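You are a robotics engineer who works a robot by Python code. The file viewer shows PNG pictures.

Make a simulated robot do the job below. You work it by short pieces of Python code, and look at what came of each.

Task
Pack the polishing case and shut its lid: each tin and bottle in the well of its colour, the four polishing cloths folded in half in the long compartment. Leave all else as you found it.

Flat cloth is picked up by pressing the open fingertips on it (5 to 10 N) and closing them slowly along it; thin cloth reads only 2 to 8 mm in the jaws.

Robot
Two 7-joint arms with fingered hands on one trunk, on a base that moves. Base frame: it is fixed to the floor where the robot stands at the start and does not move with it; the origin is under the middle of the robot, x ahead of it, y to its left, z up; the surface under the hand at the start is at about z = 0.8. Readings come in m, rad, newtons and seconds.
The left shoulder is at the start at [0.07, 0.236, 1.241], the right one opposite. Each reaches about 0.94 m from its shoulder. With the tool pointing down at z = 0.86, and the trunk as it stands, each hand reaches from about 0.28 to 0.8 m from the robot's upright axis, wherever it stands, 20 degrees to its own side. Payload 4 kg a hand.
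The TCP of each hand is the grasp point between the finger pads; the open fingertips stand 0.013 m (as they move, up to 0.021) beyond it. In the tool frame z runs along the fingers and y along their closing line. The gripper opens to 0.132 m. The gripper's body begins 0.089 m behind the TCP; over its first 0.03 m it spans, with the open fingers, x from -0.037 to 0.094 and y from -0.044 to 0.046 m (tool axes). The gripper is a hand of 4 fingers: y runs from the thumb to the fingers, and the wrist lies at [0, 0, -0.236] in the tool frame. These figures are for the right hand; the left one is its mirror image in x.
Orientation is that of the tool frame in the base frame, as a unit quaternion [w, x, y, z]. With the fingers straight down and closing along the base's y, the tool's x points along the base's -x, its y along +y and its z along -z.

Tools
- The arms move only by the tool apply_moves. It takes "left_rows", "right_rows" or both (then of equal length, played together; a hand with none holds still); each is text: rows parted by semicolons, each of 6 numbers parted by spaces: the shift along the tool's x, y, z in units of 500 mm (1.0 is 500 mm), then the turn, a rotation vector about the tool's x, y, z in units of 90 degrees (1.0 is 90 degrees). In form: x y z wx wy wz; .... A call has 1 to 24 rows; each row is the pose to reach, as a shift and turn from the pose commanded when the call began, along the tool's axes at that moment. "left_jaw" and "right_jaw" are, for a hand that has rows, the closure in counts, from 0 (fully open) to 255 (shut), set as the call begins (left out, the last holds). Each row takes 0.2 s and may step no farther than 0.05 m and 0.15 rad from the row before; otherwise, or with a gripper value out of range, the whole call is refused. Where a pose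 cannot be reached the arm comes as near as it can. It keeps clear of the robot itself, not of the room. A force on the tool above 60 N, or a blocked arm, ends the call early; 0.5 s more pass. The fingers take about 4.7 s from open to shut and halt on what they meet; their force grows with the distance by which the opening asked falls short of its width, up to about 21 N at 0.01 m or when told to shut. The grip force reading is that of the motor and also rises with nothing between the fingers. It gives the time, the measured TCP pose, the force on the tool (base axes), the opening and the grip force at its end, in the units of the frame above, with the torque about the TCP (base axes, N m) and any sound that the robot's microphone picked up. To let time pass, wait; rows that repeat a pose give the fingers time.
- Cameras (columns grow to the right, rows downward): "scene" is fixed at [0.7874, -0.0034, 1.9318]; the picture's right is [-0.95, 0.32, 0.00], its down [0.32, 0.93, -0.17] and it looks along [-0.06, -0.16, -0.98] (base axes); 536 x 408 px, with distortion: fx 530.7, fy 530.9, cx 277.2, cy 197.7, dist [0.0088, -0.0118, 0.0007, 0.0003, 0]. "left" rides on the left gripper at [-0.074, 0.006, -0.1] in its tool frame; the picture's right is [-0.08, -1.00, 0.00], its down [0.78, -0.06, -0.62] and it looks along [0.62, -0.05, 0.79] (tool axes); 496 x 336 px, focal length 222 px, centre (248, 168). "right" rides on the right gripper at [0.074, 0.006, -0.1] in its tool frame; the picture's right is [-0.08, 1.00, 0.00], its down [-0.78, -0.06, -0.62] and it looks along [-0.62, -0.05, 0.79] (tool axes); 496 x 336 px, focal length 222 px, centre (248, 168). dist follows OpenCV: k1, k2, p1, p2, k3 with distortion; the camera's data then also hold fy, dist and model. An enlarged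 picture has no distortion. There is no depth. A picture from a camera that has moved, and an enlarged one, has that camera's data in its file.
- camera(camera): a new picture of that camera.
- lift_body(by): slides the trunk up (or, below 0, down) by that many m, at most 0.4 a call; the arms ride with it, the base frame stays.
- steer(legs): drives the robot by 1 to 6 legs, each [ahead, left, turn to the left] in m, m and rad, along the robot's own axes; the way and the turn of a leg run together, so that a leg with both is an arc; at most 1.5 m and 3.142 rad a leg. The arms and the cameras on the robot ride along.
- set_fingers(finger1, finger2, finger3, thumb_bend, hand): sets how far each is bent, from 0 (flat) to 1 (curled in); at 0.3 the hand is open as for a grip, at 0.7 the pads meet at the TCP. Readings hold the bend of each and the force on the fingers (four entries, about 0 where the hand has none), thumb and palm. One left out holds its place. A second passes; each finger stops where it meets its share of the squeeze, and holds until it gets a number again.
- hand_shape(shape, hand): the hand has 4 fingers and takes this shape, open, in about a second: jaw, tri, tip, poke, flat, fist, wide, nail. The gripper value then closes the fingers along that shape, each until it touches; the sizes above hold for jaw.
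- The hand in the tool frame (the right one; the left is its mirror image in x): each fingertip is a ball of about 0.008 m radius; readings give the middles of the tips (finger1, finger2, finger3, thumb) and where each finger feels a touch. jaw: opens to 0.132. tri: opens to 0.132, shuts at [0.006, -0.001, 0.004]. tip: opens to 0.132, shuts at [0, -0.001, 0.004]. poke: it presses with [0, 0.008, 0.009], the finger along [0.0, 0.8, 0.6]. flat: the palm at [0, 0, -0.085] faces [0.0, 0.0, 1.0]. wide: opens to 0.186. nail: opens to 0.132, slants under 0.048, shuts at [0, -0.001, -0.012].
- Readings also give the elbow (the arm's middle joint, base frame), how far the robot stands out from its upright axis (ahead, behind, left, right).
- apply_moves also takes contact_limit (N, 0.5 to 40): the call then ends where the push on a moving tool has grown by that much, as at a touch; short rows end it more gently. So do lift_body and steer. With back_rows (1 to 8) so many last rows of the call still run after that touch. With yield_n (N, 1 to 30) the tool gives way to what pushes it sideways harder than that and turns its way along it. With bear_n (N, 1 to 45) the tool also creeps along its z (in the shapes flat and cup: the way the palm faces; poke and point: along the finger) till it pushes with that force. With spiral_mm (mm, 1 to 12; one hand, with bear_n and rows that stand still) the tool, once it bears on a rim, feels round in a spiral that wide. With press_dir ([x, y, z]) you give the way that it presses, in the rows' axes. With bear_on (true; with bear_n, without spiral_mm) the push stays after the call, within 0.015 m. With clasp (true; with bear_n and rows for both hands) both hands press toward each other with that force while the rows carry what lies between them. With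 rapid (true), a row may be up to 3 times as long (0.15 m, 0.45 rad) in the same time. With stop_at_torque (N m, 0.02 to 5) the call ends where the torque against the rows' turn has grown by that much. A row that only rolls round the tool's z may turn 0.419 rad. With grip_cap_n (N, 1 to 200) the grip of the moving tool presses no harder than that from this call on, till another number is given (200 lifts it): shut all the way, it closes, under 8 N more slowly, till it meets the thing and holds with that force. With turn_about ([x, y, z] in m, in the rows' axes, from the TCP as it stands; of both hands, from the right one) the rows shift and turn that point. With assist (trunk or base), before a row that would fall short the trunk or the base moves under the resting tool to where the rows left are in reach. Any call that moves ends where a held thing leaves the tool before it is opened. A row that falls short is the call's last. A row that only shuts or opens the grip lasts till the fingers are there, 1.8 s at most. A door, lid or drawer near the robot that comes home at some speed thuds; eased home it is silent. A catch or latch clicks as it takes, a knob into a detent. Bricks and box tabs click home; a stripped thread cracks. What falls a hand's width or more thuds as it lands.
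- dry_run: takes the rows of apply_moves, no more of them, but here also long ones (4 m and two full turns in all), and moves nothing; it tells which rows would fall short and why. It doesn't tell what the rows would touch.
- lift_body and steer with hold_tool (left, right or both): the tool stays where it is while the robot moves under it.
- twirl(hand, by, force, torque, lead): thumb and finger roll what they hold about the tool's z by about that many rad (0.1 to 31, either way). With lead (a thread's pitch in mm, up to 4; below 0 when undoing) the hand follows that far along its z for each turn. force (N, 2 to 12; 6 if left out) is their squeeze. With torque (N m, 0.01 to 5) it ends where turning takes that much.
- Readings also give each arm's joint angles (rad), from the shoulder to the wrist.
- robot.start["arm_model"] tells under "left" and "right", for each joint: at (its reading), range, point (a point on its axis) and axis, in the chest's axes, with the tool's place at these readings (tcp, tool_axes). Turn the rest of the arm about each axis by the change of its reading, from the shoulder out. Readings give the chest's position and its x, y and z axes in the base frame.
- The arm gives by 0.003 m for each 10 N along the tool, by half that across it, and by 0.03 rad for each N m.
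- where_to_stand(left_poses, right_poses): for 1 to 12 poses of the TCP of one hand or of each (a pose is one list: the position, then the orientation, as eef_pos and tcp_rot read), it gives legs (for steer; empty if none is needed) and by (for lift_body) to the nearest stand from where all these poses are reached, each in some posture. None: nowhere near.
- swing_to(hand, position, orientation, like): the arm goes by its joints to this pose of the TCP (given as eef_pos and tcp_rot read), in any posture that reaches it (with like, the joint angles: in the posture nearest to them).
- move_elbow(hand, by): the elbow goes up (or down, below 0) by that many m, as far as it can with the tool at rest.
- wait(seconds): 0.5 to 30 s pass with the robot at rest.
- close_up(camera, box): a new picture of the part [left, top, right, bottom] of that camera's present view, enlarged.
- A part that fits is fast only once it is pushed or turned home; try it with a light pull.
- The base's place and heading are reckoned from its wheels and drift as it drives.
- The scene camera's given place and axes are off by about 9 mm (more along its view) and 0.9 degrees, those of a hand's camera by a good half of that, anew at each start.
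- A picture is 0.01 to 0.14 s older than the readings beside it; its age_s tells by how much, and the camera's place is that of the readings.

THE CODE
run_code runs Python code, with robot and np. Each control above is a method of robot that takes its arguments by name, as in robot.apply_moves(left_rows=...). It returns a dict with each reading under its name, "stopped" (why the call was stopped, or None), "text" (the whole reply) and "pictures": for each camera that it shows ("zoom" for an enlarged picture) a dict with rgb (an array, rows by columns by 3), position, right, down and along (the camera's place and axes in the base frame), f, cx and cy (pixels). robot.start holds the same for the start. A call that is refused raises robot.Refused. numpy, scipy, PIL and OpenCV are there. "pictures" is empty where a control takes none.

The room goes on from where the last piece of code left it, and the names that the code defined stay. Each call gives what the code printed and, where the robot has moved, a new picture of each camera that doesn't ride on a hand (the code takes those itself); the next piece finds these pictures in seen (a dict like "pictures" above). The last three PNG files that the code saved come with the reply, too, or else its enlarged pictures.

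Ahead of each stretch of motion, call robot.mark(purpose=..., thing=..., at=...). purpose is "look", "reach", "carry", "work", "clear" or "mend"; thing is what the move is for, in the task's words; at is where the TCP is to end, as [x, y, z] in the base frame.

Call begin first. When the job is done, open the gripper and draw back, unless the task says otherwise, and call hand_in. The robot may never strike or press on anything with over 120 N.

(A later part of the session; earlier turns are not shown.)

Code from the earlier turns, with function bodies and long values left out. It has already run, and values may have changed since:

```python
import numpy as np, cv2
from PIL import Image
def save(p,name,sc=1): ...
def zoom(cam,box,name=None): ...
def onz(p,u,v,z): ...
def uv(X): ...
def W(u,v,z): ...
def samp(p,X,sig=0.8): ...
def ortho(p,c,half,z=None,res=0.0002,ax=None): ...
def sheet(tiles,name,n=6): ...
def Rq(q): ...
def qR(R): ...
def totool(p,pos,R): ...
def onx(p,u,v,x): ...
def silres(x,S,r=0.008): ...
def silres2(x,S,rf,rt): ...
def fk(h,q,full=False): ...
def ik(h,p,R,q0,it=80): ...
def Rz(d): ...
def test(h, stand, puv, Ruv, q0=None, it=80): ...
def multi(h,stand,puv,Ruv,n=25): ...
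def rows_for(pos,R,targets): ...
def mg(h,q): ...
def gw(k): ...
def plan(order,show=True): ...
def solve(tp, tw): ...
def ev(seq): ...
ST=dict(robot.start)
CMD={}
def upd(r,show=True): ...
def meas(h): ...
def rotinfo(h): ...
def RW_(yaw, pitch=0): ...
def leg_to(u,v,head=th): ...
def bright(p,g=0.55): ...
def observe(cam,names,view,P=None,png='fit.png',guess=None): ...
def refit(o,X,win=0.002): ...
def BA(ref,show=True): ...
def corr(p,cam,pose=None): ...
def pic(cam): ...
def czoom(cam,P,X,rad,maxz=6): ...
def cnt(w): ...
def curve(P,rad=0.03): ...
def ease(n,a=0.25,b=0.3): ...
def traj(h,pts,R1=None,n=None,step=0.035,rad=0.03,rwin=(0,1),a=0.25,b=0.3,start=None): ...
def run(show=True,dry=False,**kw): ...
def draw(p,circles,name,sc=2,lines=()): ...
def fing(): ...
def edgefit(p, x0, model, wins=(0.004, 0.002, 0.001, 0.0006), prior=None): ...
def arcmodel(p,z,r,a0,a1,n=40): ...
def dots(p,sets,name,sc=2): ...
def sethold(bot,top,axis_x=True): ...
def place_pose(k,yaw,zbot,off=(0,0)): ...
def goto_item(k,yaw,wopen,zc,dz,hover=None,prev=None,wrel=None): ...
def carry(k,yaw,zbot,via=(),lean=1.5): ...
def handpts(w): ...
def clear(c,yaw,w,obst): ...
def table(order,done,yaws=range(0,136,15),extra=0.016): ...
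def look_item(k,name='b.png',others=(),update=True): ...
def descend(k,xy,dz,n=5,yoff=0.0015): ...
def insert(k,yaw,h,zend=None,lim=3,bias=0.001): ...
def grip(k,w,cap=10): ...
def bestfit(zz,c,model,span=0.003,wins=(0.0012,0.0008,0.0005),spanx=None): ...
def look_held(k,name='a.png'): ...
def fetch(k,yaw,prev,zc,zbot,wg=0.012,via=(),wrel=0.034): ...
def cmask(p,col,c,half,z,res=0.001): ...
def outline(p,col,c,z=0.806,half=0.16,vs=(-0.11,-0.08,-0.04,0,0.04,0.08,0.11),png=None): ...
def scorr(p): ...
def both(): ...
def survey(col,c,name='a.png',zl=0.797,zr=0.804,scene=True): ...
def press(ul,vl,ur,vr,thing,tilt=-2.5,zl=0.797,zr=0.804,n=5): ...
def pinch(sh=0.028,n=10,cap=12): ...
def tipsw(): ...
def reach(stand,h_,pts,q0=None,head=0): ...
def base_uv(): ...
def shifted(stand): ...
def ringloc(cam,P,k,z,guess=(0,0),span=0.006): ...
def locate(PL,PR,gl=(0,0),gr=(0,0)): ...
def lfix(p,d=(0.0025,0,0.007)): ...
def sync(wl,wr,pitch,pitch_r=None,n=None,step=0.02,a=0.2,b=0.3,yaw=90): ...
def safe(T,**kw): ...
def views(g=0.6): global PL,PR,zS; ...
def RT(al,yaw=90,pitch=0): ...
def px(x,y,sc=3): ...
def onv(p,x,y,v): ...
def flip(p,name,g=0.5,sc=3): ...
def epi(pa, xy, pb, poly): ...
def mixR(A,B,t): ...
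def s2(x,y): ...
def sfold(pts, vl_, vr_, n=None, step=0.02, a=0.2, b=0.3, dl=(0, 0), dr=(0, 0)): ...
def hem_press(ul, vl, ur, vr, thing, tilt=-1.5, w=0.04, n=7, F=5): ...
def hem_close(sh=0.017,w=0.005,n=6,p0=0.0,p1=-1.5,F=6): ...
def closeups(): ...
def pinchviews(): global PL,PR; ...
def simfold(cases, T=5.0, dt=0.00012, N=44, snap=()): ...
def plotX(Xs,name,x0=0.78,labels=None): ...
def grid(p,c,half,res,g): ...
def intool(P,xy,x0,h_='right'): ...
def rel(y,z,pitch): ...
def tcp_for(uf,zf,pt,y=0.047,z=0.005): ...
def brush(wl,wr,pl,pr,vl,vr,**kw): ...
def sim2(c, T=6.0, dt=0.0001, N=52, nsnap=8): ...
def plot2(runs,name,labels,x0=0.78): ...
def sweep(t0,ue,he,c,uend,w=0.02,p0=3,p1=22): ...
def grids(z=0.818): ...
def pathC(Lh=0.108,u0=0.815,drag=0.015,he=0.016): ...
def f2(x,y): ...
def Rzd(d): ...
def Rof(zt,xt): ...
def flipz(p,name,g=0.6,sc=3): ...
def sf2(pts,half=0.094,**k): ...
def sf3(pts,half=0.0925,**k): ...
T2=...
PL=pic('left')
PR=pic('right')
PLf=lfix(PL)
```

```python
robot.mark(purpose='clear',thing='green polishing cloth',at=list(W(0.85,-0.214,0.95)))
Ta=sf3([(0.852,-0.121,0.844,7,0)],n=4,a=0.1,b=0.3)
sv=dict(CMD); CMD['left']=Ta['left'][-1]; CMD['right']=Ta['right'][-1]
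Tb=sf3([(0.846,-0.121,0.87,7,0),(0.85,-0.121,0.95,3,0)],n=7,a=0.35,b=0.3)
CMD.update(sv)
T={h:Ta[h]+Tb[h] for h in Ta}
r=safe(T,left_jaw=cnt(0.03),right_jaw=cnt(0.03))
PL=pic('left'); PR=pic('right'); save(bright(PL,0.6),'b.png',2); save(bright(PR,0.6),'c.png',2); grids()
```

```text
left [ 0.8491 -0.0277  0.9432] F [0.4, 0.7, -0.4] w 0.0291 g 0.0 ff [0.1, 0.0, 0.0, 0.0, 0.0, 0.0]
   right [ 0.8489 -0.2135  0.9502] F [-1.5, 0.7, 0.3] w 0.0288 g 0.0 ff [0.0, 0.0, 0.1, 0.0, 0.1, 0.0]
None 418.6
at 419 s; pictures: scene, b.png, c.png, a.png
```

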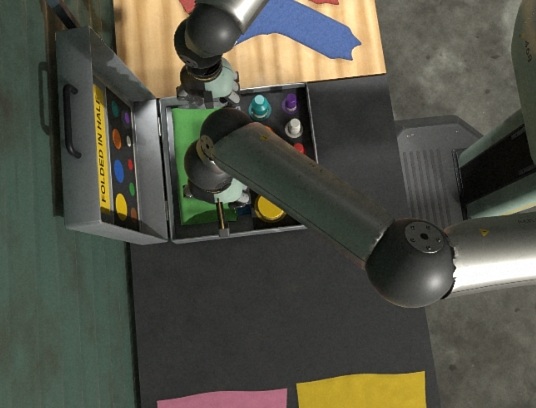

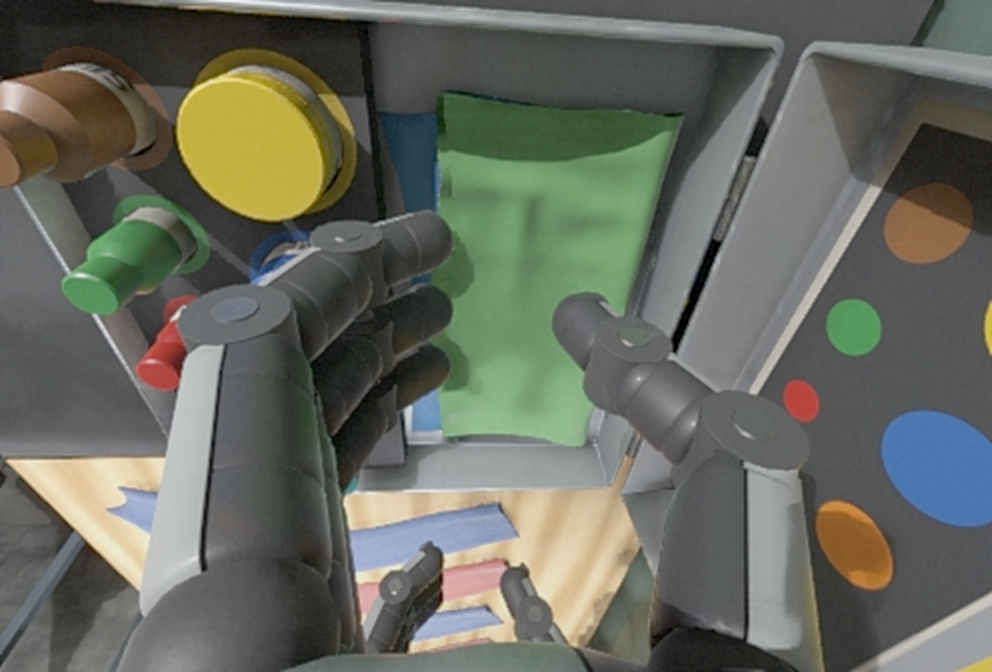

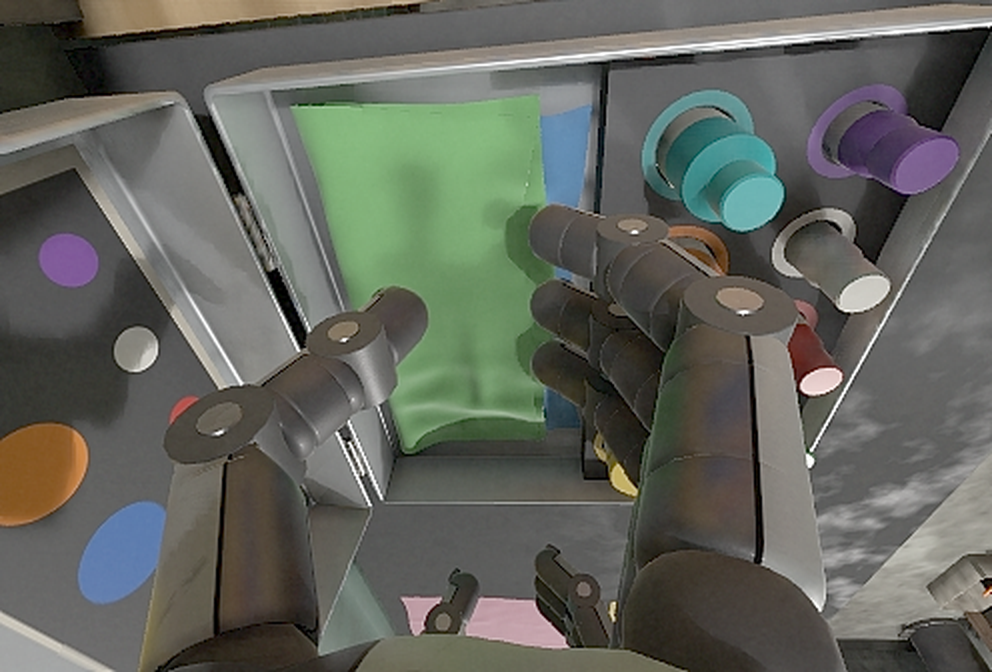

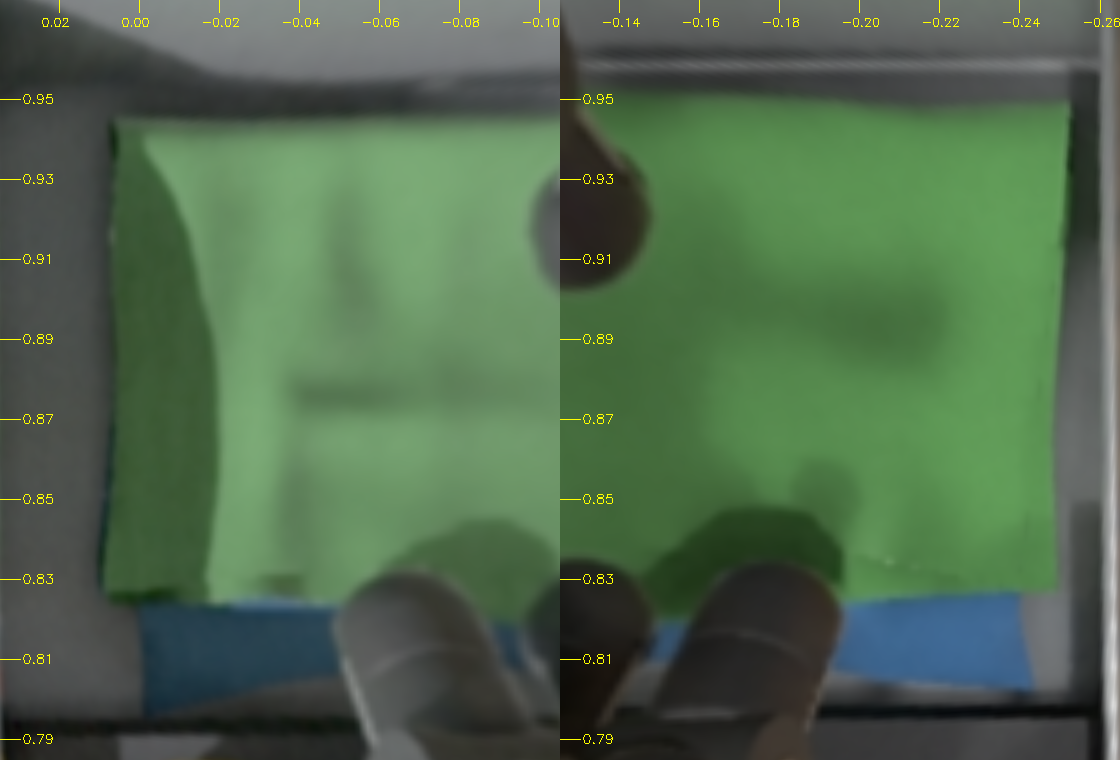

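```python
print([k for k in ST.keys()])
for k in ST:
    if 'stand' in k or 'elbow' in k or 'chest' in k: print(k,ST[k])
bu,bv=base_uv()
def emu(b,pts):
    T={}
    for h_,s_ in(('left',1),('right',-1)):
        T[h_+'_rows']=rows_for(*CMD[h_],[(W(u+bu-b,bv+s_*0.095,z),RW_(90,p)) for u,z,p in pts])
    return robot.dry_run(**T)['text']
for b in(0.0,0.05,0.1,0.155):
    for p in(55,70):
        t=emu(b,[(0.53,0.9,0),(0.53,0.82,0),(0.485,0.82,0),(0.45,0.83,25),(0.425,0.80,p),(0.455,0.795,p),(0.47,0.9,30),(0.55,1.1,5)])
        print(b,p,t.split('\nleft fingertips')[0][:500])
```

```text
['stopped', 'text', 'clock', 'left_eef_pos', 'left_tcp_rot', 'left_ft_force', 'left_torque', 'left_width', 'left_grasp_force', 'left_shape', 'left_bend', 'left_finger forces', 'left_fingertips', 'left_joint angles', 'left_elbow', 'right_eef_pos', 'right_tcp_rot', 'right_ft_force', 'right_torque', 'right_width', 'right_grasp_force', 'right_shape', 'right_bend', 'right_finger forces', 'right_fingertips', 'right_joint angles', 'right_elbow', 'trunk travel left (down, up)', 'robot x, y, heading', 'stands out', 'chest position', 'chest axes', 'pictures', 'arm_model', "left joints allow a turn about the tool's z of", "right joints allow a turn about the tool's z of", 'left_mean force', 'right_mean force', 'right_touch', 'stopped in row 5 (right hand)', 'stopped in row 1 (left hand)', 'left_touch', 'stopped in row 1 (right hand)', 'right hand out of reach, approached as far as the arm can', 'stopped in row 2 (left hand)', 'stopped in row 4 (left hand)']
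left_elbow [0.6219, 0.0209, 1.3259]
right_elbow [0.5059, -0.5, 1.323]
stands out [0.72, 0.29, 0.34, 0.36]
chest position [0.1761, -0.1418, 1.2351]
chest axes [[0.9767, -0.2145, -0.0047], [0.2145, 0.9767, 0.0002], [0.0046, -0.0012, 1.0]]
0.0 55 left hand would fall short: row 5, 6, 7 (row 5: the arm would meet the other arm; short by 0.02 m and 0.279 rad; another posture of the arm reaches the last pose; with assist the robot looks for a place from which the rows are in reach)
right hand would fall short: row 5, 6, 7 (row 5: joint 3, 5 at its end (1 is at the shoulder); short by 0.012 m and 0.157 rad; another posture of the arm reaches the last pose; with assist the robot looks for a place from which the rows are in reach)
0.0 70 left hand would fall short: row 5, 6, 7 (row 5: the arm would meet the other arm; short by 0.026 m and 0.524 rad; another posture of the arm reaches the last pose; with assist the robot looks for a place from which the rows are in reach)
right hand would fall short: row 5, 6, 7 (row 5: joint 3, 5 at its end (1 is at the shoulder); short by 0.021 m and 0.401 rad; another posture of the arm reaches the last pose; with assist the robot looks for a place from which the rows are in reach)
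0.05 55 left hand would fall short: row 5, 6, 7 (row 5: the arm would meet the other arm; short by 0.03 m and 0.401 rad; another posture of the arm reaches the last pose; with assist the robot looks for a place from which the rows are in reach)
right hand would fall short: row 5, 6, 7 (row 5: joint 2, 3, 5 at its end (1 is at the shoulder); short by 0.018 m and 0.262 rad; another posture of the arm reaches the last pose; with assist the robot looks for a place from which the rows are in reach)
0.05 70 left hand would fall short: row 5, 6, 7 (row 5: the arm would meet the other arm; short by 0.033 m and 0.646 rad; another posture of the arm reaches the last pose; with assist the robot looks for a place from which the rows are in reach)
right hand would fall short: row 5, 6, 7 (row 5: joint 2, 3, 5 at its end (1 is at the shoulder); short by 0.024 m and 0.489 rad; another posture of the arm reaches the last pose; with assist the robot looks for a place from which the rows are in reach)
0.1 55 left hand would fall short: row 5, 6, 7, 8 (row 5: the arm would meet the other arm; short by 0.038 m and 0.506 rad; another posture of the arm reaches the last pose; with assist the robot looks for a place from which the rows are in reach)
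right hand would fall short: row 5, 6, 7, 8 (row 5: joint 5 at its end (1 is at the shoulder); short by 0.029 m and 0.384 rad; another posture of the arm reaches the last pose; with assist the robot looks for a place from which the rows are in reach)
0.1 70 left hand would fall short: row 5, 6, 7, 8 (row 5: the arm would meet the other arm; short by 0.038 m and 0.785 rad; another posture of the arm reaches the last pose; with assist the robot looks for a place from which the rows are in reach)
right hand would fall short: row 5, 6, 7, 8 (row 5: the arm would meet the robot's body; short by 0.032 m and 0.646 rad; another posture of the arm reaches the last pose; with assist the robot looks for a place from which the rows are in reach)
0.155 55 left hand would fall short: row 4, 5, 6, 7, 8 (row 4: joint 4 at its end (1 is at the shoulder); short by 0.007 m and 0.087 rad; another posture of the arm reaches the last pose; with assist the robot looks for a place from which the rows are in reach)
right hand would fall short: row 4, 5, 6, 7, 8 (row 4: joint 4, 5 at its end (1 is at the shoulder); short by 0.005 m and 0.035 rad; another posture of the arm reaches the last pose; with assist the robot looks for a place from which the rows are 
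0.155 70 left hand would fall short: row 4, 5, 6, 7, 8 (row 4: joint 4 at its end (1 is at the shoulder); short by 0.007 m and 0.087 rad; another posture of the arm reaches the last pose; with assist the robot looks for a place from which the rows are in reach)
right hand would fall short: row 4, 5, 6, 7, 8 (row 4: joint 4, 5 at its end (1 is at the shoulder); short by 0.005 m and 0.035 rad; another posture of the arm reaches the last pose; with assist the robot looks for a place from which the rows are
at 419 s; pictures: scene
```

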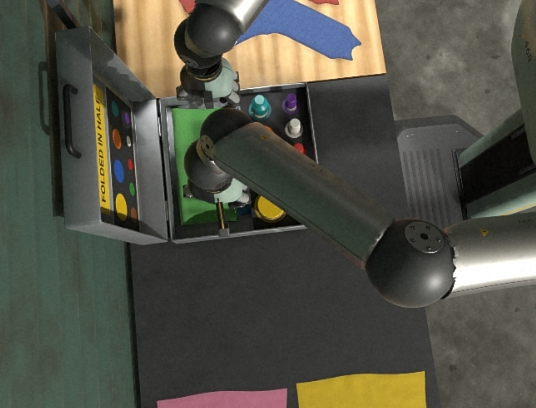

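```python
def emu(b,dz,pts,toe=0):
    T={}
    for h_,s_ in(('left',1),('right',-1)):
        T[h_+'_rows']=rows_for(*CMD[h_],[(W(u+bu-b,bv+s_*0.095,z-dz),Rzd(-s_*toe*p/60)@RW_(90,p)) for u,z,p in pts])
    t=robot.dry_run(**T)['text']
    return 'OK' if t.startswith('every') else ' | '.join(l[:l.find('rad')+3].replace(' hand would fall short','').replace(' at its end (1 is at the shoulder)','') for l in t.split('\n') if 'fall short' in l)
for b in(-0.12,-0.06,0.0,0.06):
  for dz in(0,-0.12,-0.22):
    for p in(50,65):
        print(b,dz,p,emu(b,dz,[(0.53,0.9,0),(0.53,0.82,0),(0.485,0.82,0),(0.45,0.83,25),(0.425,0.80,p),(0.455,0.795,p),(0.47,0.9,30),(0.55,1.05,5)]))
```

```text
-0.12 0 50 OK
-0.12 0 65 OK
-0.12 -0.12 50 OK
-0.12 -0.12 65 left: row 5, 6 (row 5: the arm would meet the other arm; short by 0.008 m and 0.14 rad | right: row 6 (row 6: the arm would meet the other arm; short by 0.012 m and 0.017 rad
-0.12 -0.22 50 left: row 8 (row 8: the arm would meet the other arm; short by 0.023 m and 0.052 rad | right: row 8 (row 8: the arm can't take that pose from this posture; short by 0.029 m and 0.07 rad
-0.12 -0.22 65 left: row 5, 6, 8 (row 5: the arm would meet the other arm; short by 0.005 m and 0.087 rad | right: row 6, 8 (row 6: the arm would meet the other arm; short by 0.011 m and 0.0 rad
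-0.06 0 50 OK
-0.06 0 65 left: row 5, 6, 7 (row 5: the arm would meet the other arm; short by 0.015 m and 0.279 rad | right: row 5, 6, 7 (row 5: joint 3, 5; short by 0.011 m and 0.209 rad
-0.06 -0.12 50 left: row 5 (row 5: the arm would meet the other arm; short by 0.005 m and 0.052 rad
-0.06 -0.12 65 left: row 5, 6, 7 (row 5: the arm would meet the other arm; short by 0.016 m and 0.279 rad | right: row 5, 6 (row 5: joint 2, 3, 5; short by 0.008 m and 0.122 rad
-0.06 -0.22 50 OK
-0.06 -0.22 65 left: row 5, 6 (row 5: joint 4, 5; short by 0.01 m and 0.175 rad | right: row 5, 6, 7 (row 5: joint 4, 5; short by 0.005 m and 0.07 rad
0.0 0 50 left: row 5, 6 (row 5: joint 3, 5; short by 0.008 m and 0.087 rad | right: row 5, 6 (row 5: joint 3, 5; short by 0.007 m and 0.087 rad
0.0 0 65 left: row 5, 6, 7 (row 5: the arm would meet the other arm; short by 0.024 m and 0.436 rad | right: row 5, 6, 7 (row 5: joint 3, 5; short by 0.019 m and 0.314 rad
0.0 -0.12 50 left: row 5, 6 (row 5: the arm would meet the other arm; short by 0.014 m and 0.157 rad | right: row 5, 6 (row 5: joint 4, 5; short by 0.003 m and 0.035 rad
0.0 -0.12 65 left: row 5, 6, 7 (row 5: the arm would meet the other arm; short by 0.023 m and 0.401 rad | right: row 5, 6, 7 (row 5: joint 4, 5; short by 0.015 m and 0.262 rad
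0.0 -0.22 50 left: row 5, 6, 7 (row 5: joint 4, 5; short by 0.025 m and 0.279 rad | right: row 5, 6, 7 (row 5: joint 4; short by 0.023 m and 0.262 rad
0.0 -0.22 65 left: row 5, 6, 7 (row 5: joint 4, 5; short by 0.03 m and 0.524 rad | right: row 5, 6, 7 (row 5: joint 4, 5; short by 0.029 m and 0.489 rad
0.06 0 50 left: row 5, 6, 7 (row 5: joint 2, 3, 5; short by 0.017 m and 0.175 rad | right: row 5, 6, 7 (row 5: the arm would meet the other arm; short by 0.03 m and 0.349 rad
0.06 0 65 left: row 5, 6, 7 (row 5: the arm would meet the other arm; short by 0.032 m and 0.576 rad | right: row 5, 6, 7 (row 5: joint 2, 3, 5; short by 0.024 m and 0.436 rad
0.06 -0.12 50 left: row 5, 6, 7 (row 5: joint 4, 5; short by 0.04 m and 0.454 rad | right: row 5, 6, 7 (row 5: joint 4, 5; short by 0.04 m and 0.454 rad
0.06 -0.12 65 left: row 5, 6, 7 (row 5: joint 4, 5; short by 0.04 m and 0.716 rad | right: row 5, 6, 7 (row 5: joint 4, 5; short by 0.04 m and 0.698 rad
0.06 -0.22 50 left: row 4, 5, 6, 7 (row 4: joint 4; short by 0.005 m and 0.052 rad | right: row 4, 5, 6, 7 (row 4: joint 4; short by 0.004 m and 0.035 rad
0.06 -0.22 65 left: row 4, 5, 6, 7 (row 4: joint 4; short by 0.005 m and 0.052 rad | right: row 4, 5, 6, 7 (row 4: joint 4; short by 0.004 m and 0.035 rad
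at 419 s; pictures: scene
```

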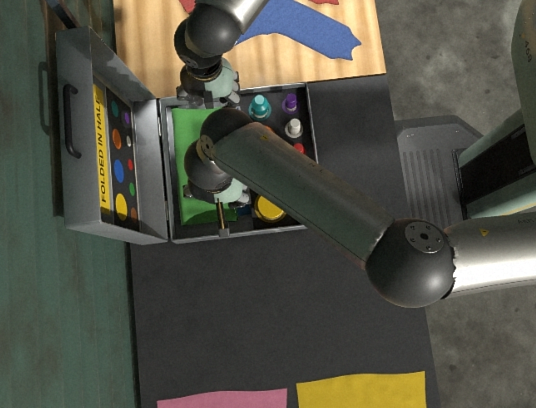

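```python
def camof(h,pos,R):
    s_=1 if h=='right' else -1
    d=dict(position=pos+R@np.array([s_*0.074,0.006,-0.1]),right=R@np.array([-0.08,s_*1.0,0.0]),down=R@np.array([-s_*0.78,-0.06,-0.62]),along=R@np.array([-s_*0.62,-0.05,0.79]),f=222,cx=248,cy=168)
    for k in('right','down','along'): d[k]/=np.linalg.norm(d[k])
    return d
c_=camof('right',W(0.8382,-0.1056,1.249),RW_(180,10))
for nme,q in dict(can=(368,525),brown=(360,590),toolbox=(130,575),wheel=(440,570),wheel2=(810,500),edge=(430,412),leftfloor=(0,440),lf2=(100,500),lf3=(0,540),rack=(840,412)).items():
    print(nme,uv(onz(c_,*s2(*q),0.0)).round(2))
S_=robot.camera(camera='scene')['pictures']['scene']
for q in [(535,0),(535,200),(535,407),(440,407),(480,300)]: print(q,uv(onz(S_,*q,0.0)).round(2))
save(bright(S_,0.6),'a.png',2)
for toe in(10,20):
  for b in(-0.1,-0.06,-0.02):
    print(toe,b,emu(b,0,[(0.53,0.9,0),(0.53,0.82,0),(0.485,0.82,0),(0.45,0.83,25),(0.425,0.80,62),(0.455,0.795,62),(0.47,0.9,30),(0.55,1.05,5)],toe))
```

```text
can [-0.76  0.62  0.  ]
brown [-1.24  0.77  0.  ]
toolbox [-1.05  1.89  0.  ]
wheel [-1.1   0.34  0.  ]
wheel2 [-0.72 -1.31  0.  ]
edge [-0.14  0.25  0.  ]
leftfloor [-0.17  2.01  0.  ]
lf2 [-0.53  1.78  0.  ]
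lf3 [-0.76  2.39  0.  ]
rack [-0.25 -1.31  0.  ]
(535, 0) [-0.37 -0.84  0.  ]
(535, 200) [-0.21 -0.06  0.  ]
(535, 407) [-0.07  0.66  0.  ]
(440, 407) [0.26 0.62 0.  ]
(480, 300) [0.06 0.28 0.  ]
10 -0.1 left: row 5 (row 5: joint 3; short by 0.007 m and 0.122 rad | right: row 5 (row 5: joint 3; short by 0.007 m and 0.122 rad
10 -0.06 left: row 6, 7, 8 (row 6: joint 3, 5; short by 0.01 m and 0.0 rad | right: row 6, 7 (row 6: joint 3; short by 0.014 m and 0.0 rad
10 -0.02 OK
20 -0.1 OK
20 -0.06 OK
20 -0.02 OK
at 419 s; pictures: scene, a.png
```

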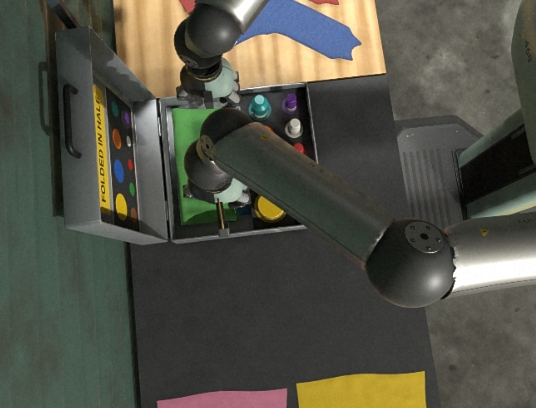

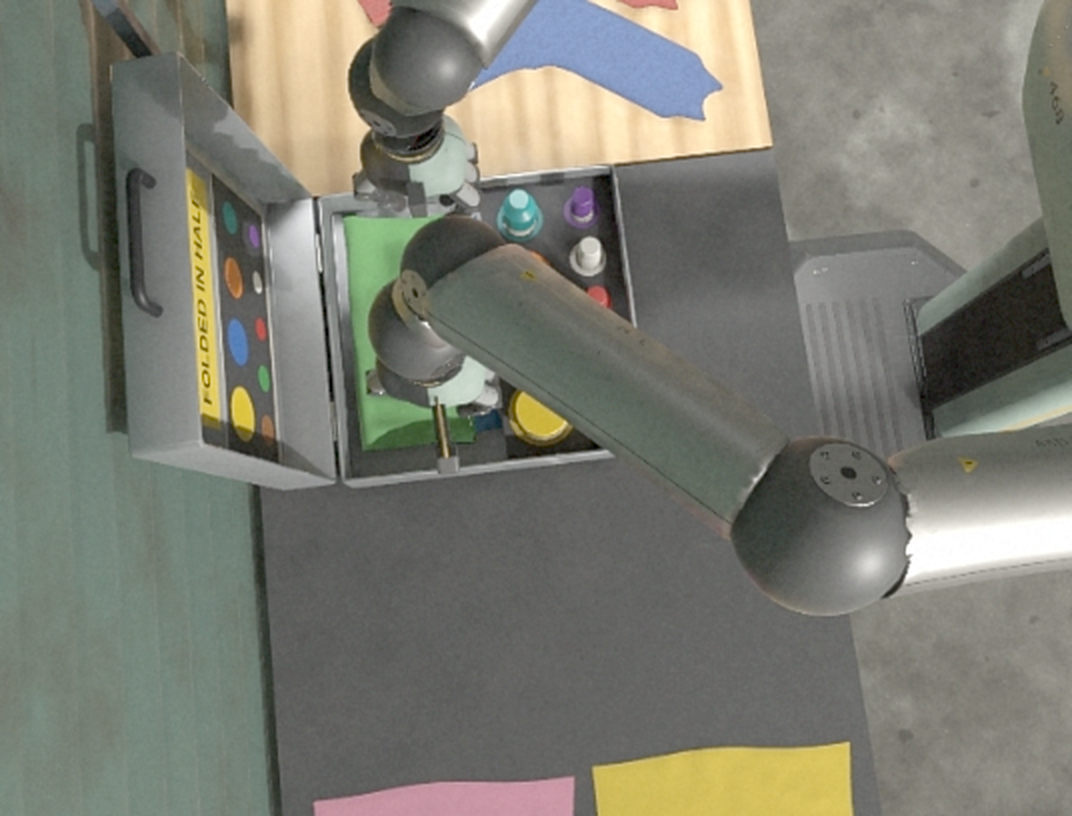

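```python
for b in(-0.09,-0.10,-0.11):
  for p in(55,60,65):
    print(b,p,emu(b,0,[(0.555,0.9,0),(0.555,0.82,0),(0.51,0.82,0),(0.46,0.83,25),(0.43,0.80,p),(0.455,0.795,p),(0.47,0.9,30),(0.55,1.05,5)]))
Sc=scorr(S_)
for q in [(594,767),(850,742),(852,810),(314,802),(574,777)]: print(q,uv(onz(Sc,*s2(*q),0.805)).round(3))
for q in [(773,148),(790,240),(850,620),(880,810)]: print('edge',q,uv(onz(Sc,*s2(*q),0.804)).round(3))
```

```text
-0.09 55 OK
-0.09 60 OK
-0.09 65 OK
-0.1 55 OK
-0.1 60 OK
-0.1 65 OK
-0.11 55 OK
-0.11 60 OK
-0.11 65 OK
(594, 767) [0.747 0.351 0.805]
(850, 742) [0.485 0.357 0.805]
(852, 810) [0.494 0.422 0.805]
(314, 802) [1.033 0.352 0.805]
(574, 777) [0.769 0.358 0.805]
edge (773, 148) [ 0.465 -0.287  0.804]
edge (790, 240) [ 0.463 -0.178  0.804]
edge (850, 620) [0.465 0.237 0.804]
edge (880, 810) [0.466 0.426 0.804]
at 419 s; pictures: scene
```

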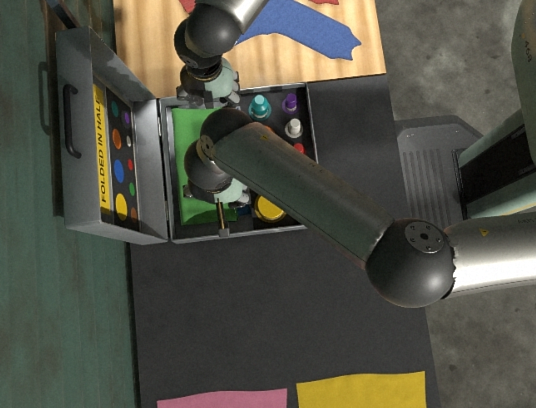

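```python
robot.mark(purpose='reach',thing='yellow polishing cloth',at=list(W(0.557,0.39,0.95)))
leg=leg_to(-0.093,0.485); print(leg)
r=upd(robot.steer(legs=[leg]),False); both(); print(r['stopped'],r['clock'],base_uv(),ST['robot x, y, heading'],ST['chest position'])
for h_ in('left','right'): CMD[h_]=meas(h_)
PL=pic('left'); PR=pic('right'); save(bright(PL,0.8),'b.png',2); save(bright(PR,0.7),'c.png',2)
```

```text
[-0.29460147340026416, 0.5847977257618682, 0.010560489760680442]
   left [0.5539 0.5705 0.9437] F [0.6, 0.3, -0.2] w 0.0291 g 0.1 ff [0.0, 0.0, 0.0, 0.0, 0.0, 0.0]
   right [0.5558 0.3849 0.9506] F [-1.3, 0.6, 0.5] w 0.0288 g 0.0 ff [0.1, 0.0, 0.0, 0.1, 0.1, 0.0]
None 422.7 [-0.1003  0.4861] [0.003, 0.4963, -0.209] [0.0117, 0.4977, 1.235]
at 423 s; pictures: scene, b.png, c.png
```

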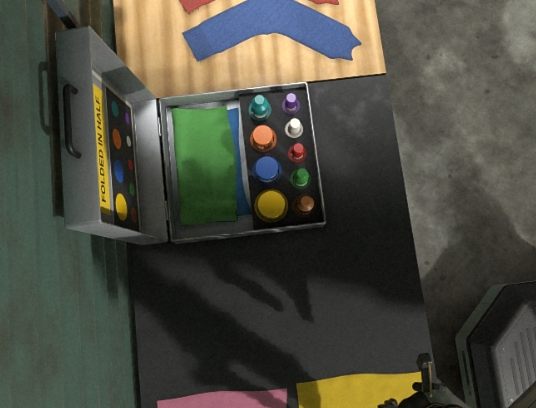

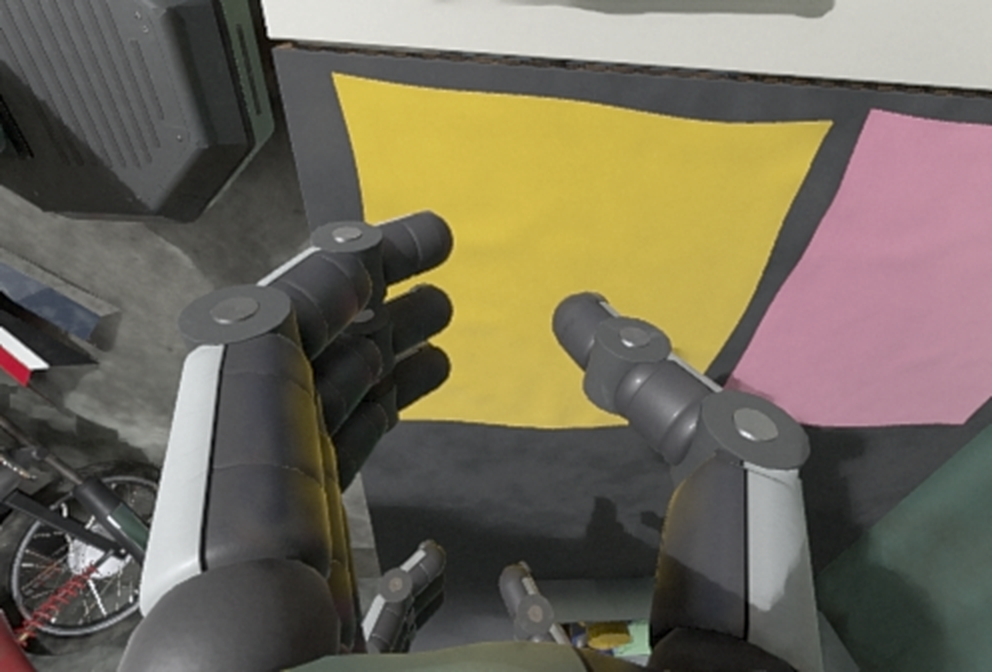

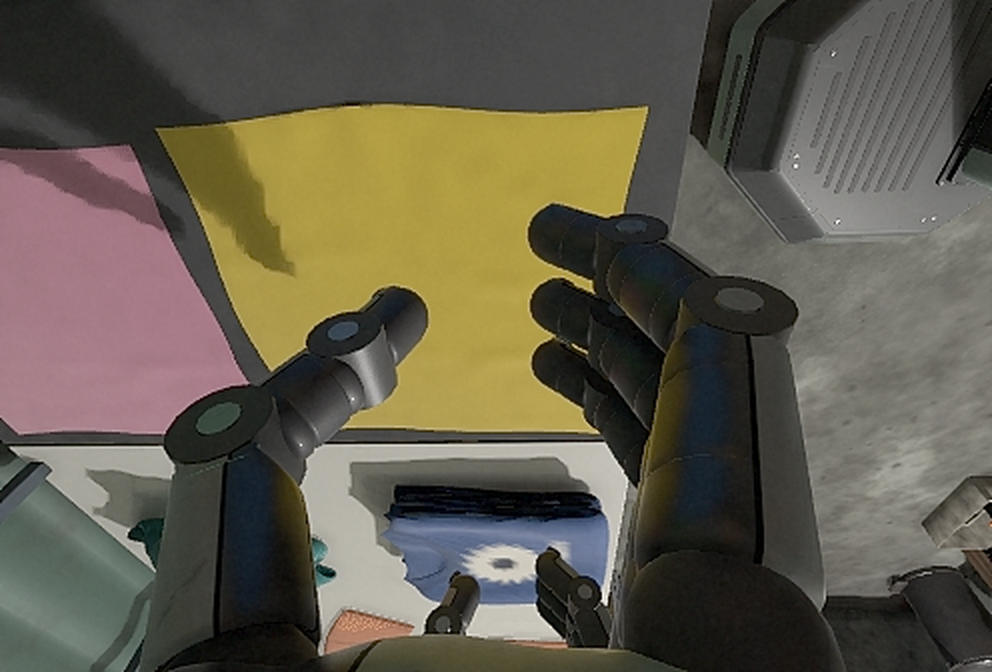

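```python
def omap(p,c,half,z,res=0.00025,g=0.7,du=0.01,dv=0.02):
    im=ortho(bright(p,g),W(c[0],c[1],z),half,res=res).copy()
    for uu in np.arange(np.ceil((c[0]-half[0])/du)*du,c[0]+half[0],du): y=int(round((c[0]+half[0]-uu)/res)); cv2.line(im,(0,y),(14,y),(255,0,0),1); cv2.putText(im,f'{uu:.2f}',(16,y+4),0,0.4,(255,0,0),1)
    for vv in np.arange(np.ceil((c[1]-half[1])/dv)*dv,c[1]+half[1],dv): x=int(round((c[1]+half[1]-vv)/res)); cv2.line(im,(x,0),(x,12),(255,0,0),1); cv2.putText(im,f'{vv:.2f}',(x-16,26),0,0.4,(255,0,0),1)
    return im
for q in [(332,72),(345,120),(358,175),(365,222),(833,121),(580,100)]: print('L',q,uv(onz(PL,*s2(*q),0.798)).round(4))
for q in [(273,50),(290,130),(312,230),(365,490),(380,560)]: print('Ledge',q,uv(onz(PL,*s2(*q),0.797)).round(4))
for q in [(648,107),(638,160),(626,210),(155,128),(380,103)]: print('R',q,uv(onz(PR,*s2(*q),0.805)).round(4))
for q in [(711,0),(691,130),(672,240)]: print('Redge',q,uv(onz(PR,*s2(*q),0.804)).round(4))
zL=corr(zoom('left',[110,10,230,130]),'left'); zR=corr(zoom('right',[270,20,390,130]),'right')
Image.fromarray(np.hstack([omap(zL,(0.5,0.575),(0.06,0.06),0.7975),omap(zR,(0.5,0.385),(0.06,0.06),0.8045)])).resize((1440,720)).save('a.png')
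```

```text
L (332, 72) [0.4784 0.6096 0.798 ]
L (345, 120) [0.4819 0.5888 0.798 ]
L (358, 175) [0.4854 0.5613 0.798 ]
L (365, 222) [0.4865 0.5342 0.798 ]
L (833, 121) [0.7393 0.6065 0.798 ]
L (580, 100) [0.6    0.6065 0.798 ]
Ledge (273, 50) [0.4526 0.6164 0.797 ]
Ledge (290, 130) [0.4535 0.5818 0.797 ]
Ledge (312, 230) [0.4552 0.527  0.797 ]
Ledge (365, 490) [0.4596 0.2588 0.797 ]
Ledge (380, 560) [0.4628 0.1164 0.797 ]
R (648, 107) [0.4798 0.3591 0.805 ]
R (638, 160) [0.4815 0.3847 0.805 ]
R (626, 210) [0.4848 0.4124 0.805 ]
R (155, 128) [0.7428 0.3546 0.805 ]
R (380, 103) [0.6155 0.3496 0.805 ]
Redge (711, 0) [0.4581 0.3178 0.804 ]
Redge (691, 130) [0.4563 0.3714 0.804 ]
Redge (672, 240) [0.4555 0.4327 0.804 ]
at 423 s; pictures: a.png
```

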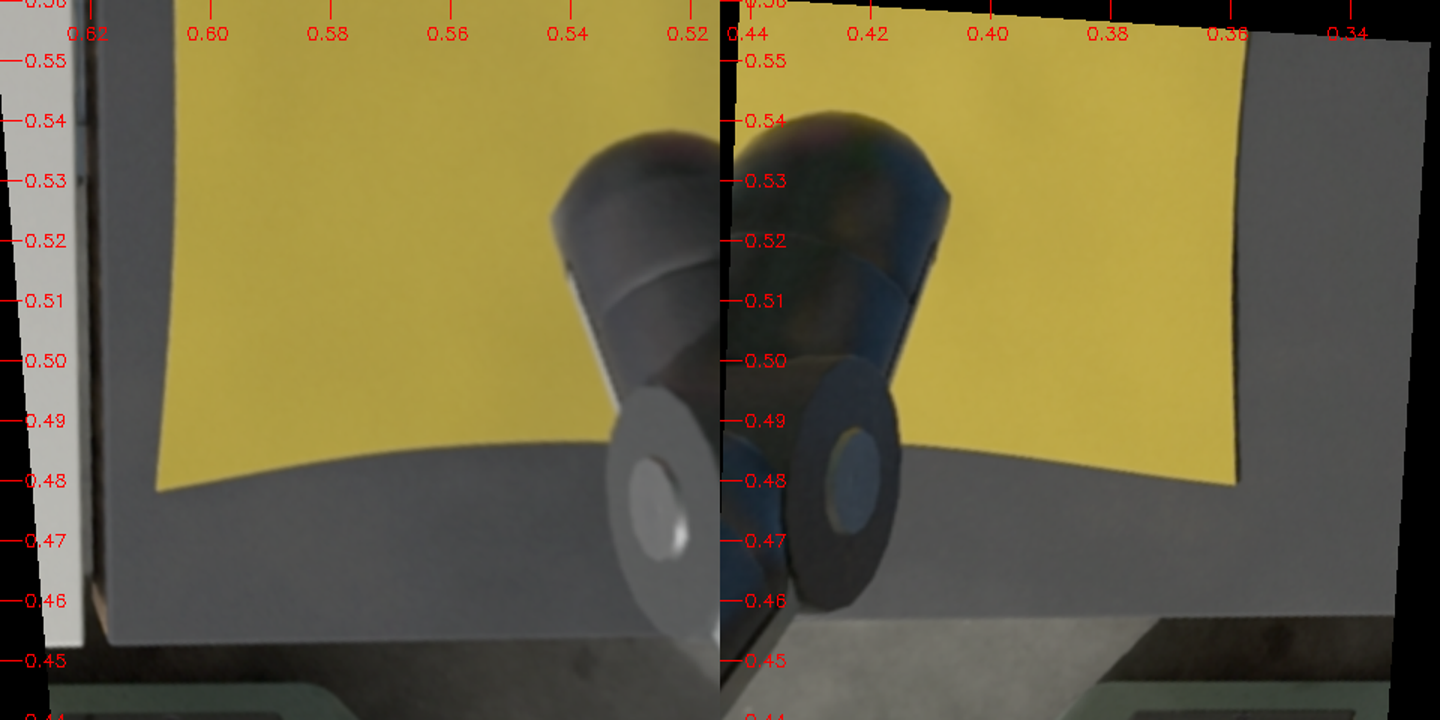

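```python
robot.mark(purpose='reach',thing='yellow polishing cloth',at=list(W(0.553,0.389,0.819)))
T=dict(left=traj('left',[(0.554,0.579,0.85),(0.554,0.579,0.8135)],RW_(90,-1),n=8,rad=0.02,b=0.5),right=traj('right',[(0.553,0.389,0.857),(0.553,0.389,0.8207)],RW_(90,-1),n=8,rad=0.02,b=0.5))
r=safe(T,left_jaw=cnt(0.04),right_jaw=cnt(0.04)); f0={h_:np.array(r[h_+'_ft_force']) for h_ in T}
robot.mark(purpose='work',thing='yellow polishing cloth',at=list(W(0.502,0.389,0.819)))
T={}
for h_,d_ in(('left',0.055),('right',0.051)):
    c=uv(CMD[h_][0]); T[h_]=[CMD[h_]]*3+traj(h_,[c-[d_,0,0]],n=7,a=0.3,b=0.3)
r=run(**T,bear_n=4,show=False); both(); print(r['stopped'],r['clock'])
for h_ in T: print(h_,uv(np.array(r[h_+'_ft_force'])-f0[h_]))
PL=pic('left'); PR=pic('right'); save(bright(PL,0.8),'b.png',2); save(bright(PR,0.7),'c.png',2)
```

```text
left [0.555  0.5783 0.8133] F [0.2, 0.1, 0.4] w 0.0387 g 0.0 ff [0.1, 0.0, 0.1, 0.1, 0.1, 0.0]
   right [0.554  0.3886 0.8201] F [-1.4, 0.7, 0.6] w 0.0385 g 0.1 ff [0.0, 0.1, 0.0, 0.0, 0.0, 0.0]
None 424.5
   left [0.5001 0.5787 0.8105] F [2.0, 0.2, 2.5] w 0.0386 g 0.0 ff [0.0, 0.0, 0.0, 0.0, 0.9, 0.0]
   right [0.5039 0.3892 0.8193] F [1.5, 0.4, 5.0] w 0.0395 g 0.1 ff [0.1, 0.1, 0.1, 0.0, 0.0, 0.0]
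None 427.0
left [1.7399 0.4721 2.1   ]
right [2.899  0.3095 4.4   ]
at 427 s; pictures: scene, b.png, c.png
```

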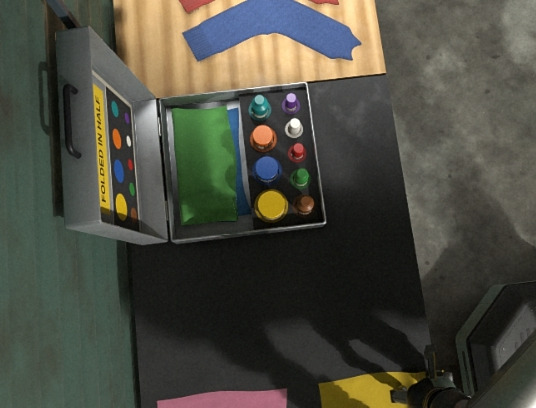

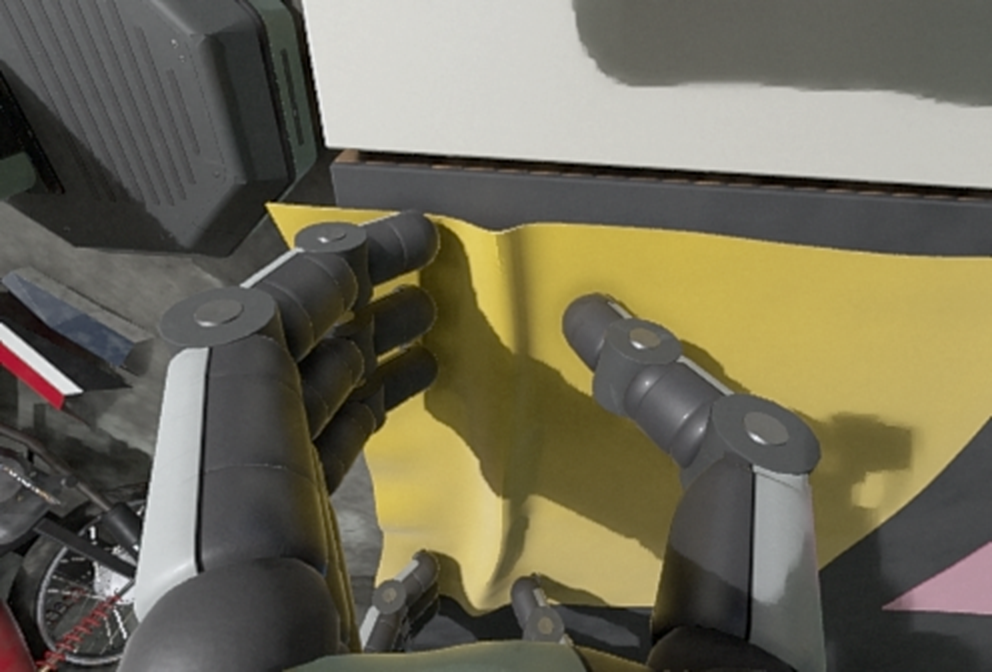

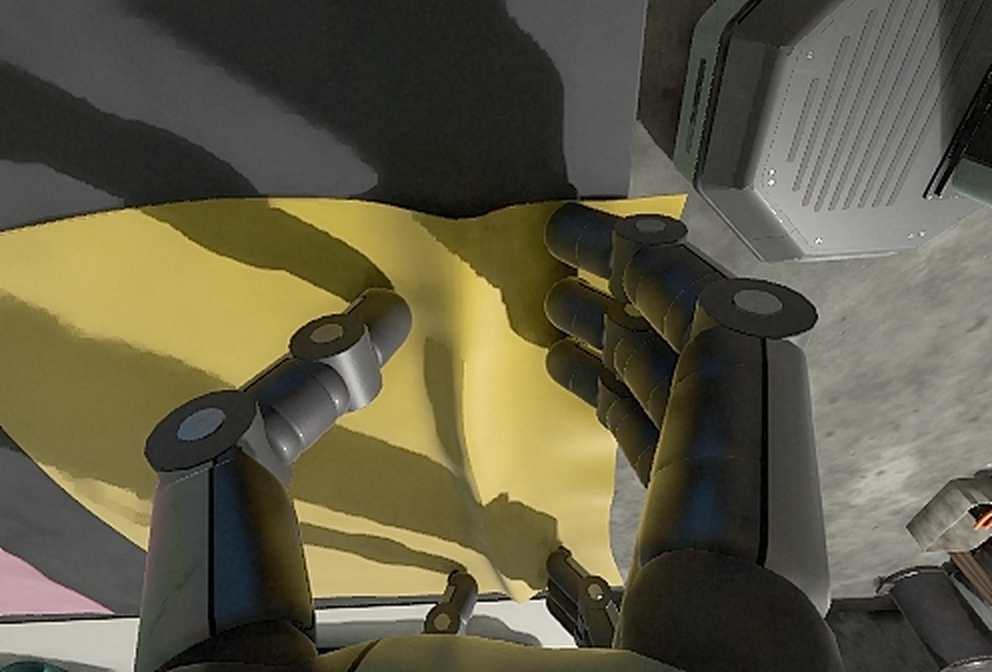

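```python
for z_ in(0.798,0.793,0.788): print('Lcorner',uv(onz(PL,*s2(265,203),z_)).round(4),'Rcorner',uv(onz(PR,*s2(688,194),z_+0.007)).round(4))
for q in [(330,163),(333,200)]: print('Ledge',uv(onz(PL,*s2(*q),0.797)).round(4))
for q in [(646,0),(637,120),(629,193)]: print('Redge',uv(onz(PR,*s2(*q),0.804)).round(4))
print('back hem',uv(onz(PL,*s2(822,565),0.798)),uv(onz(PL,*s2(990,415),0.798)),uv(onz(PR,*s2(0,428),0.805)),uv(onz(PR,*s2(145,555),0.805)))
zL=corr(zoom('left',[110,70,270,180]),'left'); zR=corr(zoom('right',[220,70,380,180]),'right')
save(bright(zL,0.9),'a.png',2); save(bright(zR,0.7),'b.png',2)
zL2=corr(zoom('left',[165,200,290,325]),'left'); zR2=corr(zoom('right',[215,200,340,325]),'right')
Image.fromarray(np.hstack([bright(zL2,0.9)['rgb'],bright(zR2,0.7)['rgb']])).resize((1488,504),Image.LANCZOS).save('c.png')
```

```text
Lcorner [0.4328 0.6056 0.798 ] Rcorner [0.4419 0.3613 0.805 ]
Lcorner [0.4302 0.6035 0.793 ] Rcorner [0.4398 0.3633 0.8   ]
Lcorner [0.4276 0.6013 0.788 ] Rcorner [0.4378 0.3653 0.795 ]
Ledge [0.4518 0.6173 0.797 ]
Ledge [0.4511 0.6075 0.797 ]
Redge [0.4584 0.3176 0.804 ]
Redge [0.4576 0.3416 0.804 ]
Redge [0.4577 0.3601 0.804 ]
back hem [0.6863 0.4229 0.798 ] [0.6876 0.5428 0.798 ] [0.701  0.4365 0.805 ] [0.7016 0.5415 0.805 ]
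at 427 s; pictures: a.png, b.png, c.png
```

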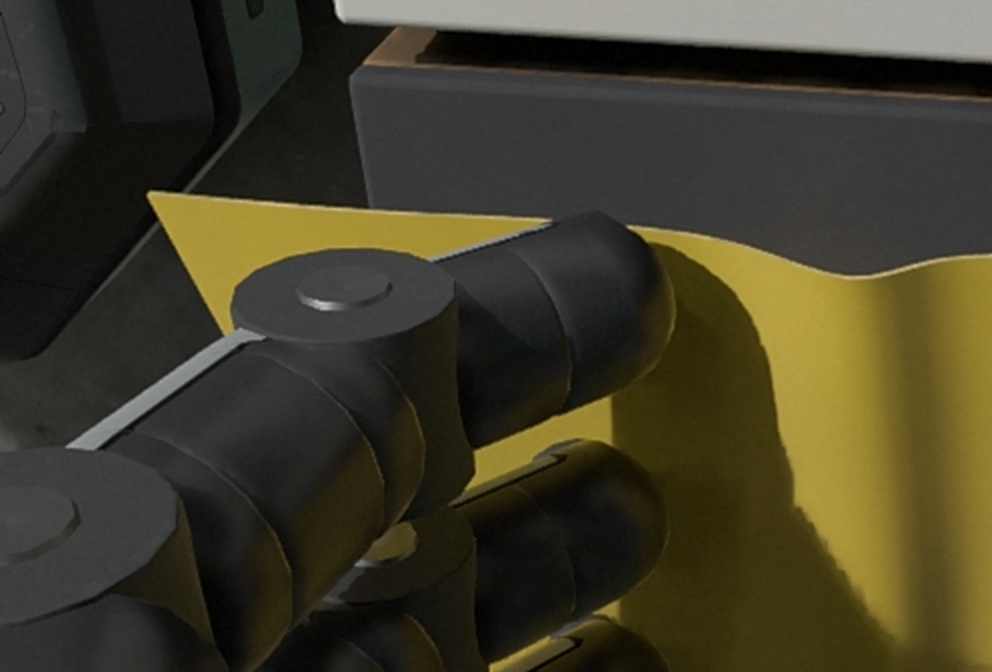

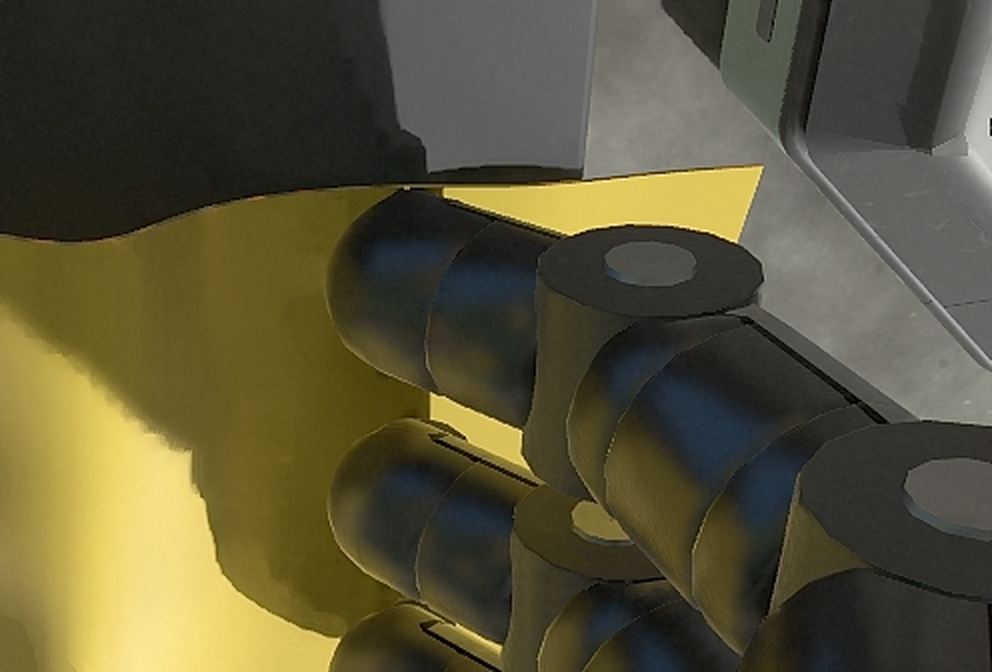

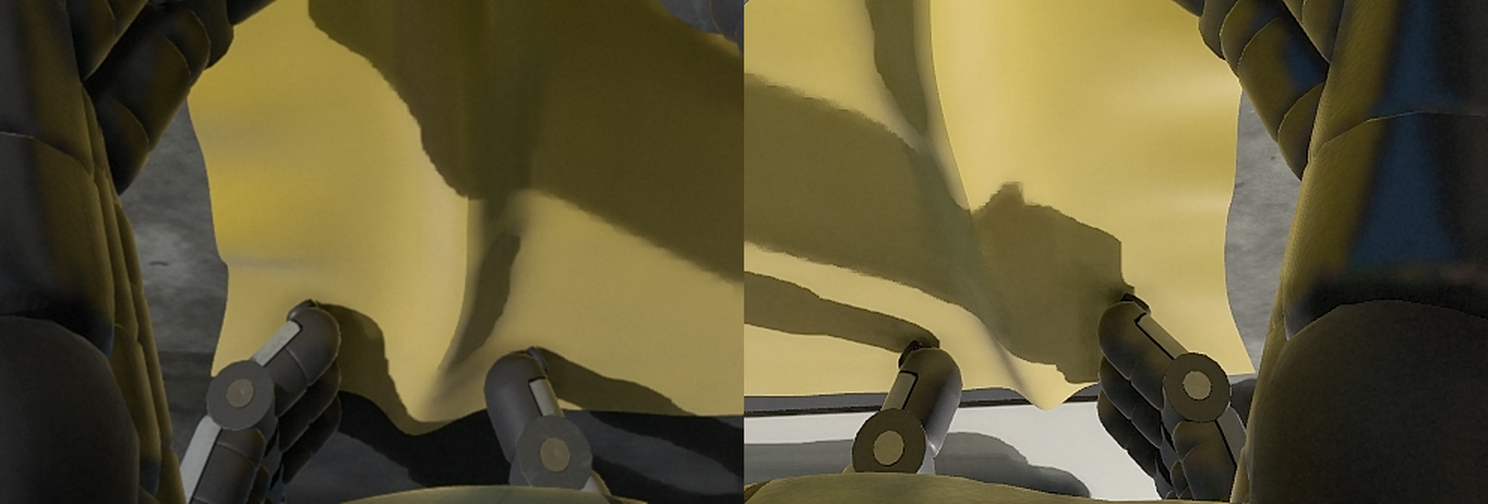

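```python
T={}
for h_,d_ in(('left',0.010),('right',0.011)):
    c=uv(CMD[h_][0]); T[h_]=[(W(*(c+[0,0,0.0003])),RW_(90,1.5))]+[(W(*(c+[-d_*t,0,0.0003])),RW_(90,1.5)) for t in(0.25,0.7,1)]
r=run(**T,bear_n=4,show=False); both(); print(r['stopped'],r['clock'])
PL=pic('left'); PR=pic('right')
zL=corr(zoom('left',[110,70,270,180]),'left'); zR=corr(zoom('right',[220,70,380,180]),'right')
save(bright(zL,0.9),'a.png',2); save(bright(zR,0.7),'b.png',2)
zL2=corr(zoom('left',[165,200,290,325]),'left'); zR2=corr(zoom('right',[215,200,340,325]),'right')
Image.fromarray(np.hstack([bright(zL2,0.9)['rgb'],bright(zR2,0.7)['rgb']])).resize((1488,504),Image.LANCZOS).save('c.png')
```

```text
left [0.4905 0.579  0.8119] F [3.7, -0.4, 5.3] w 0.0392 g 0.1 ff [0.1, 0.1, 0.0, 0.0, 0.1, 0.1]
   right [0.4914 0.3877 0.8194] F [0.5, 0.1, 3.9] w 0.041 g 0.0 ff [0.1, 0.1, 0.0, 0.0, 0.1, 0.0]
None 428.5
at 428 s; pictures: scene, a.png, b.png, c.png
```

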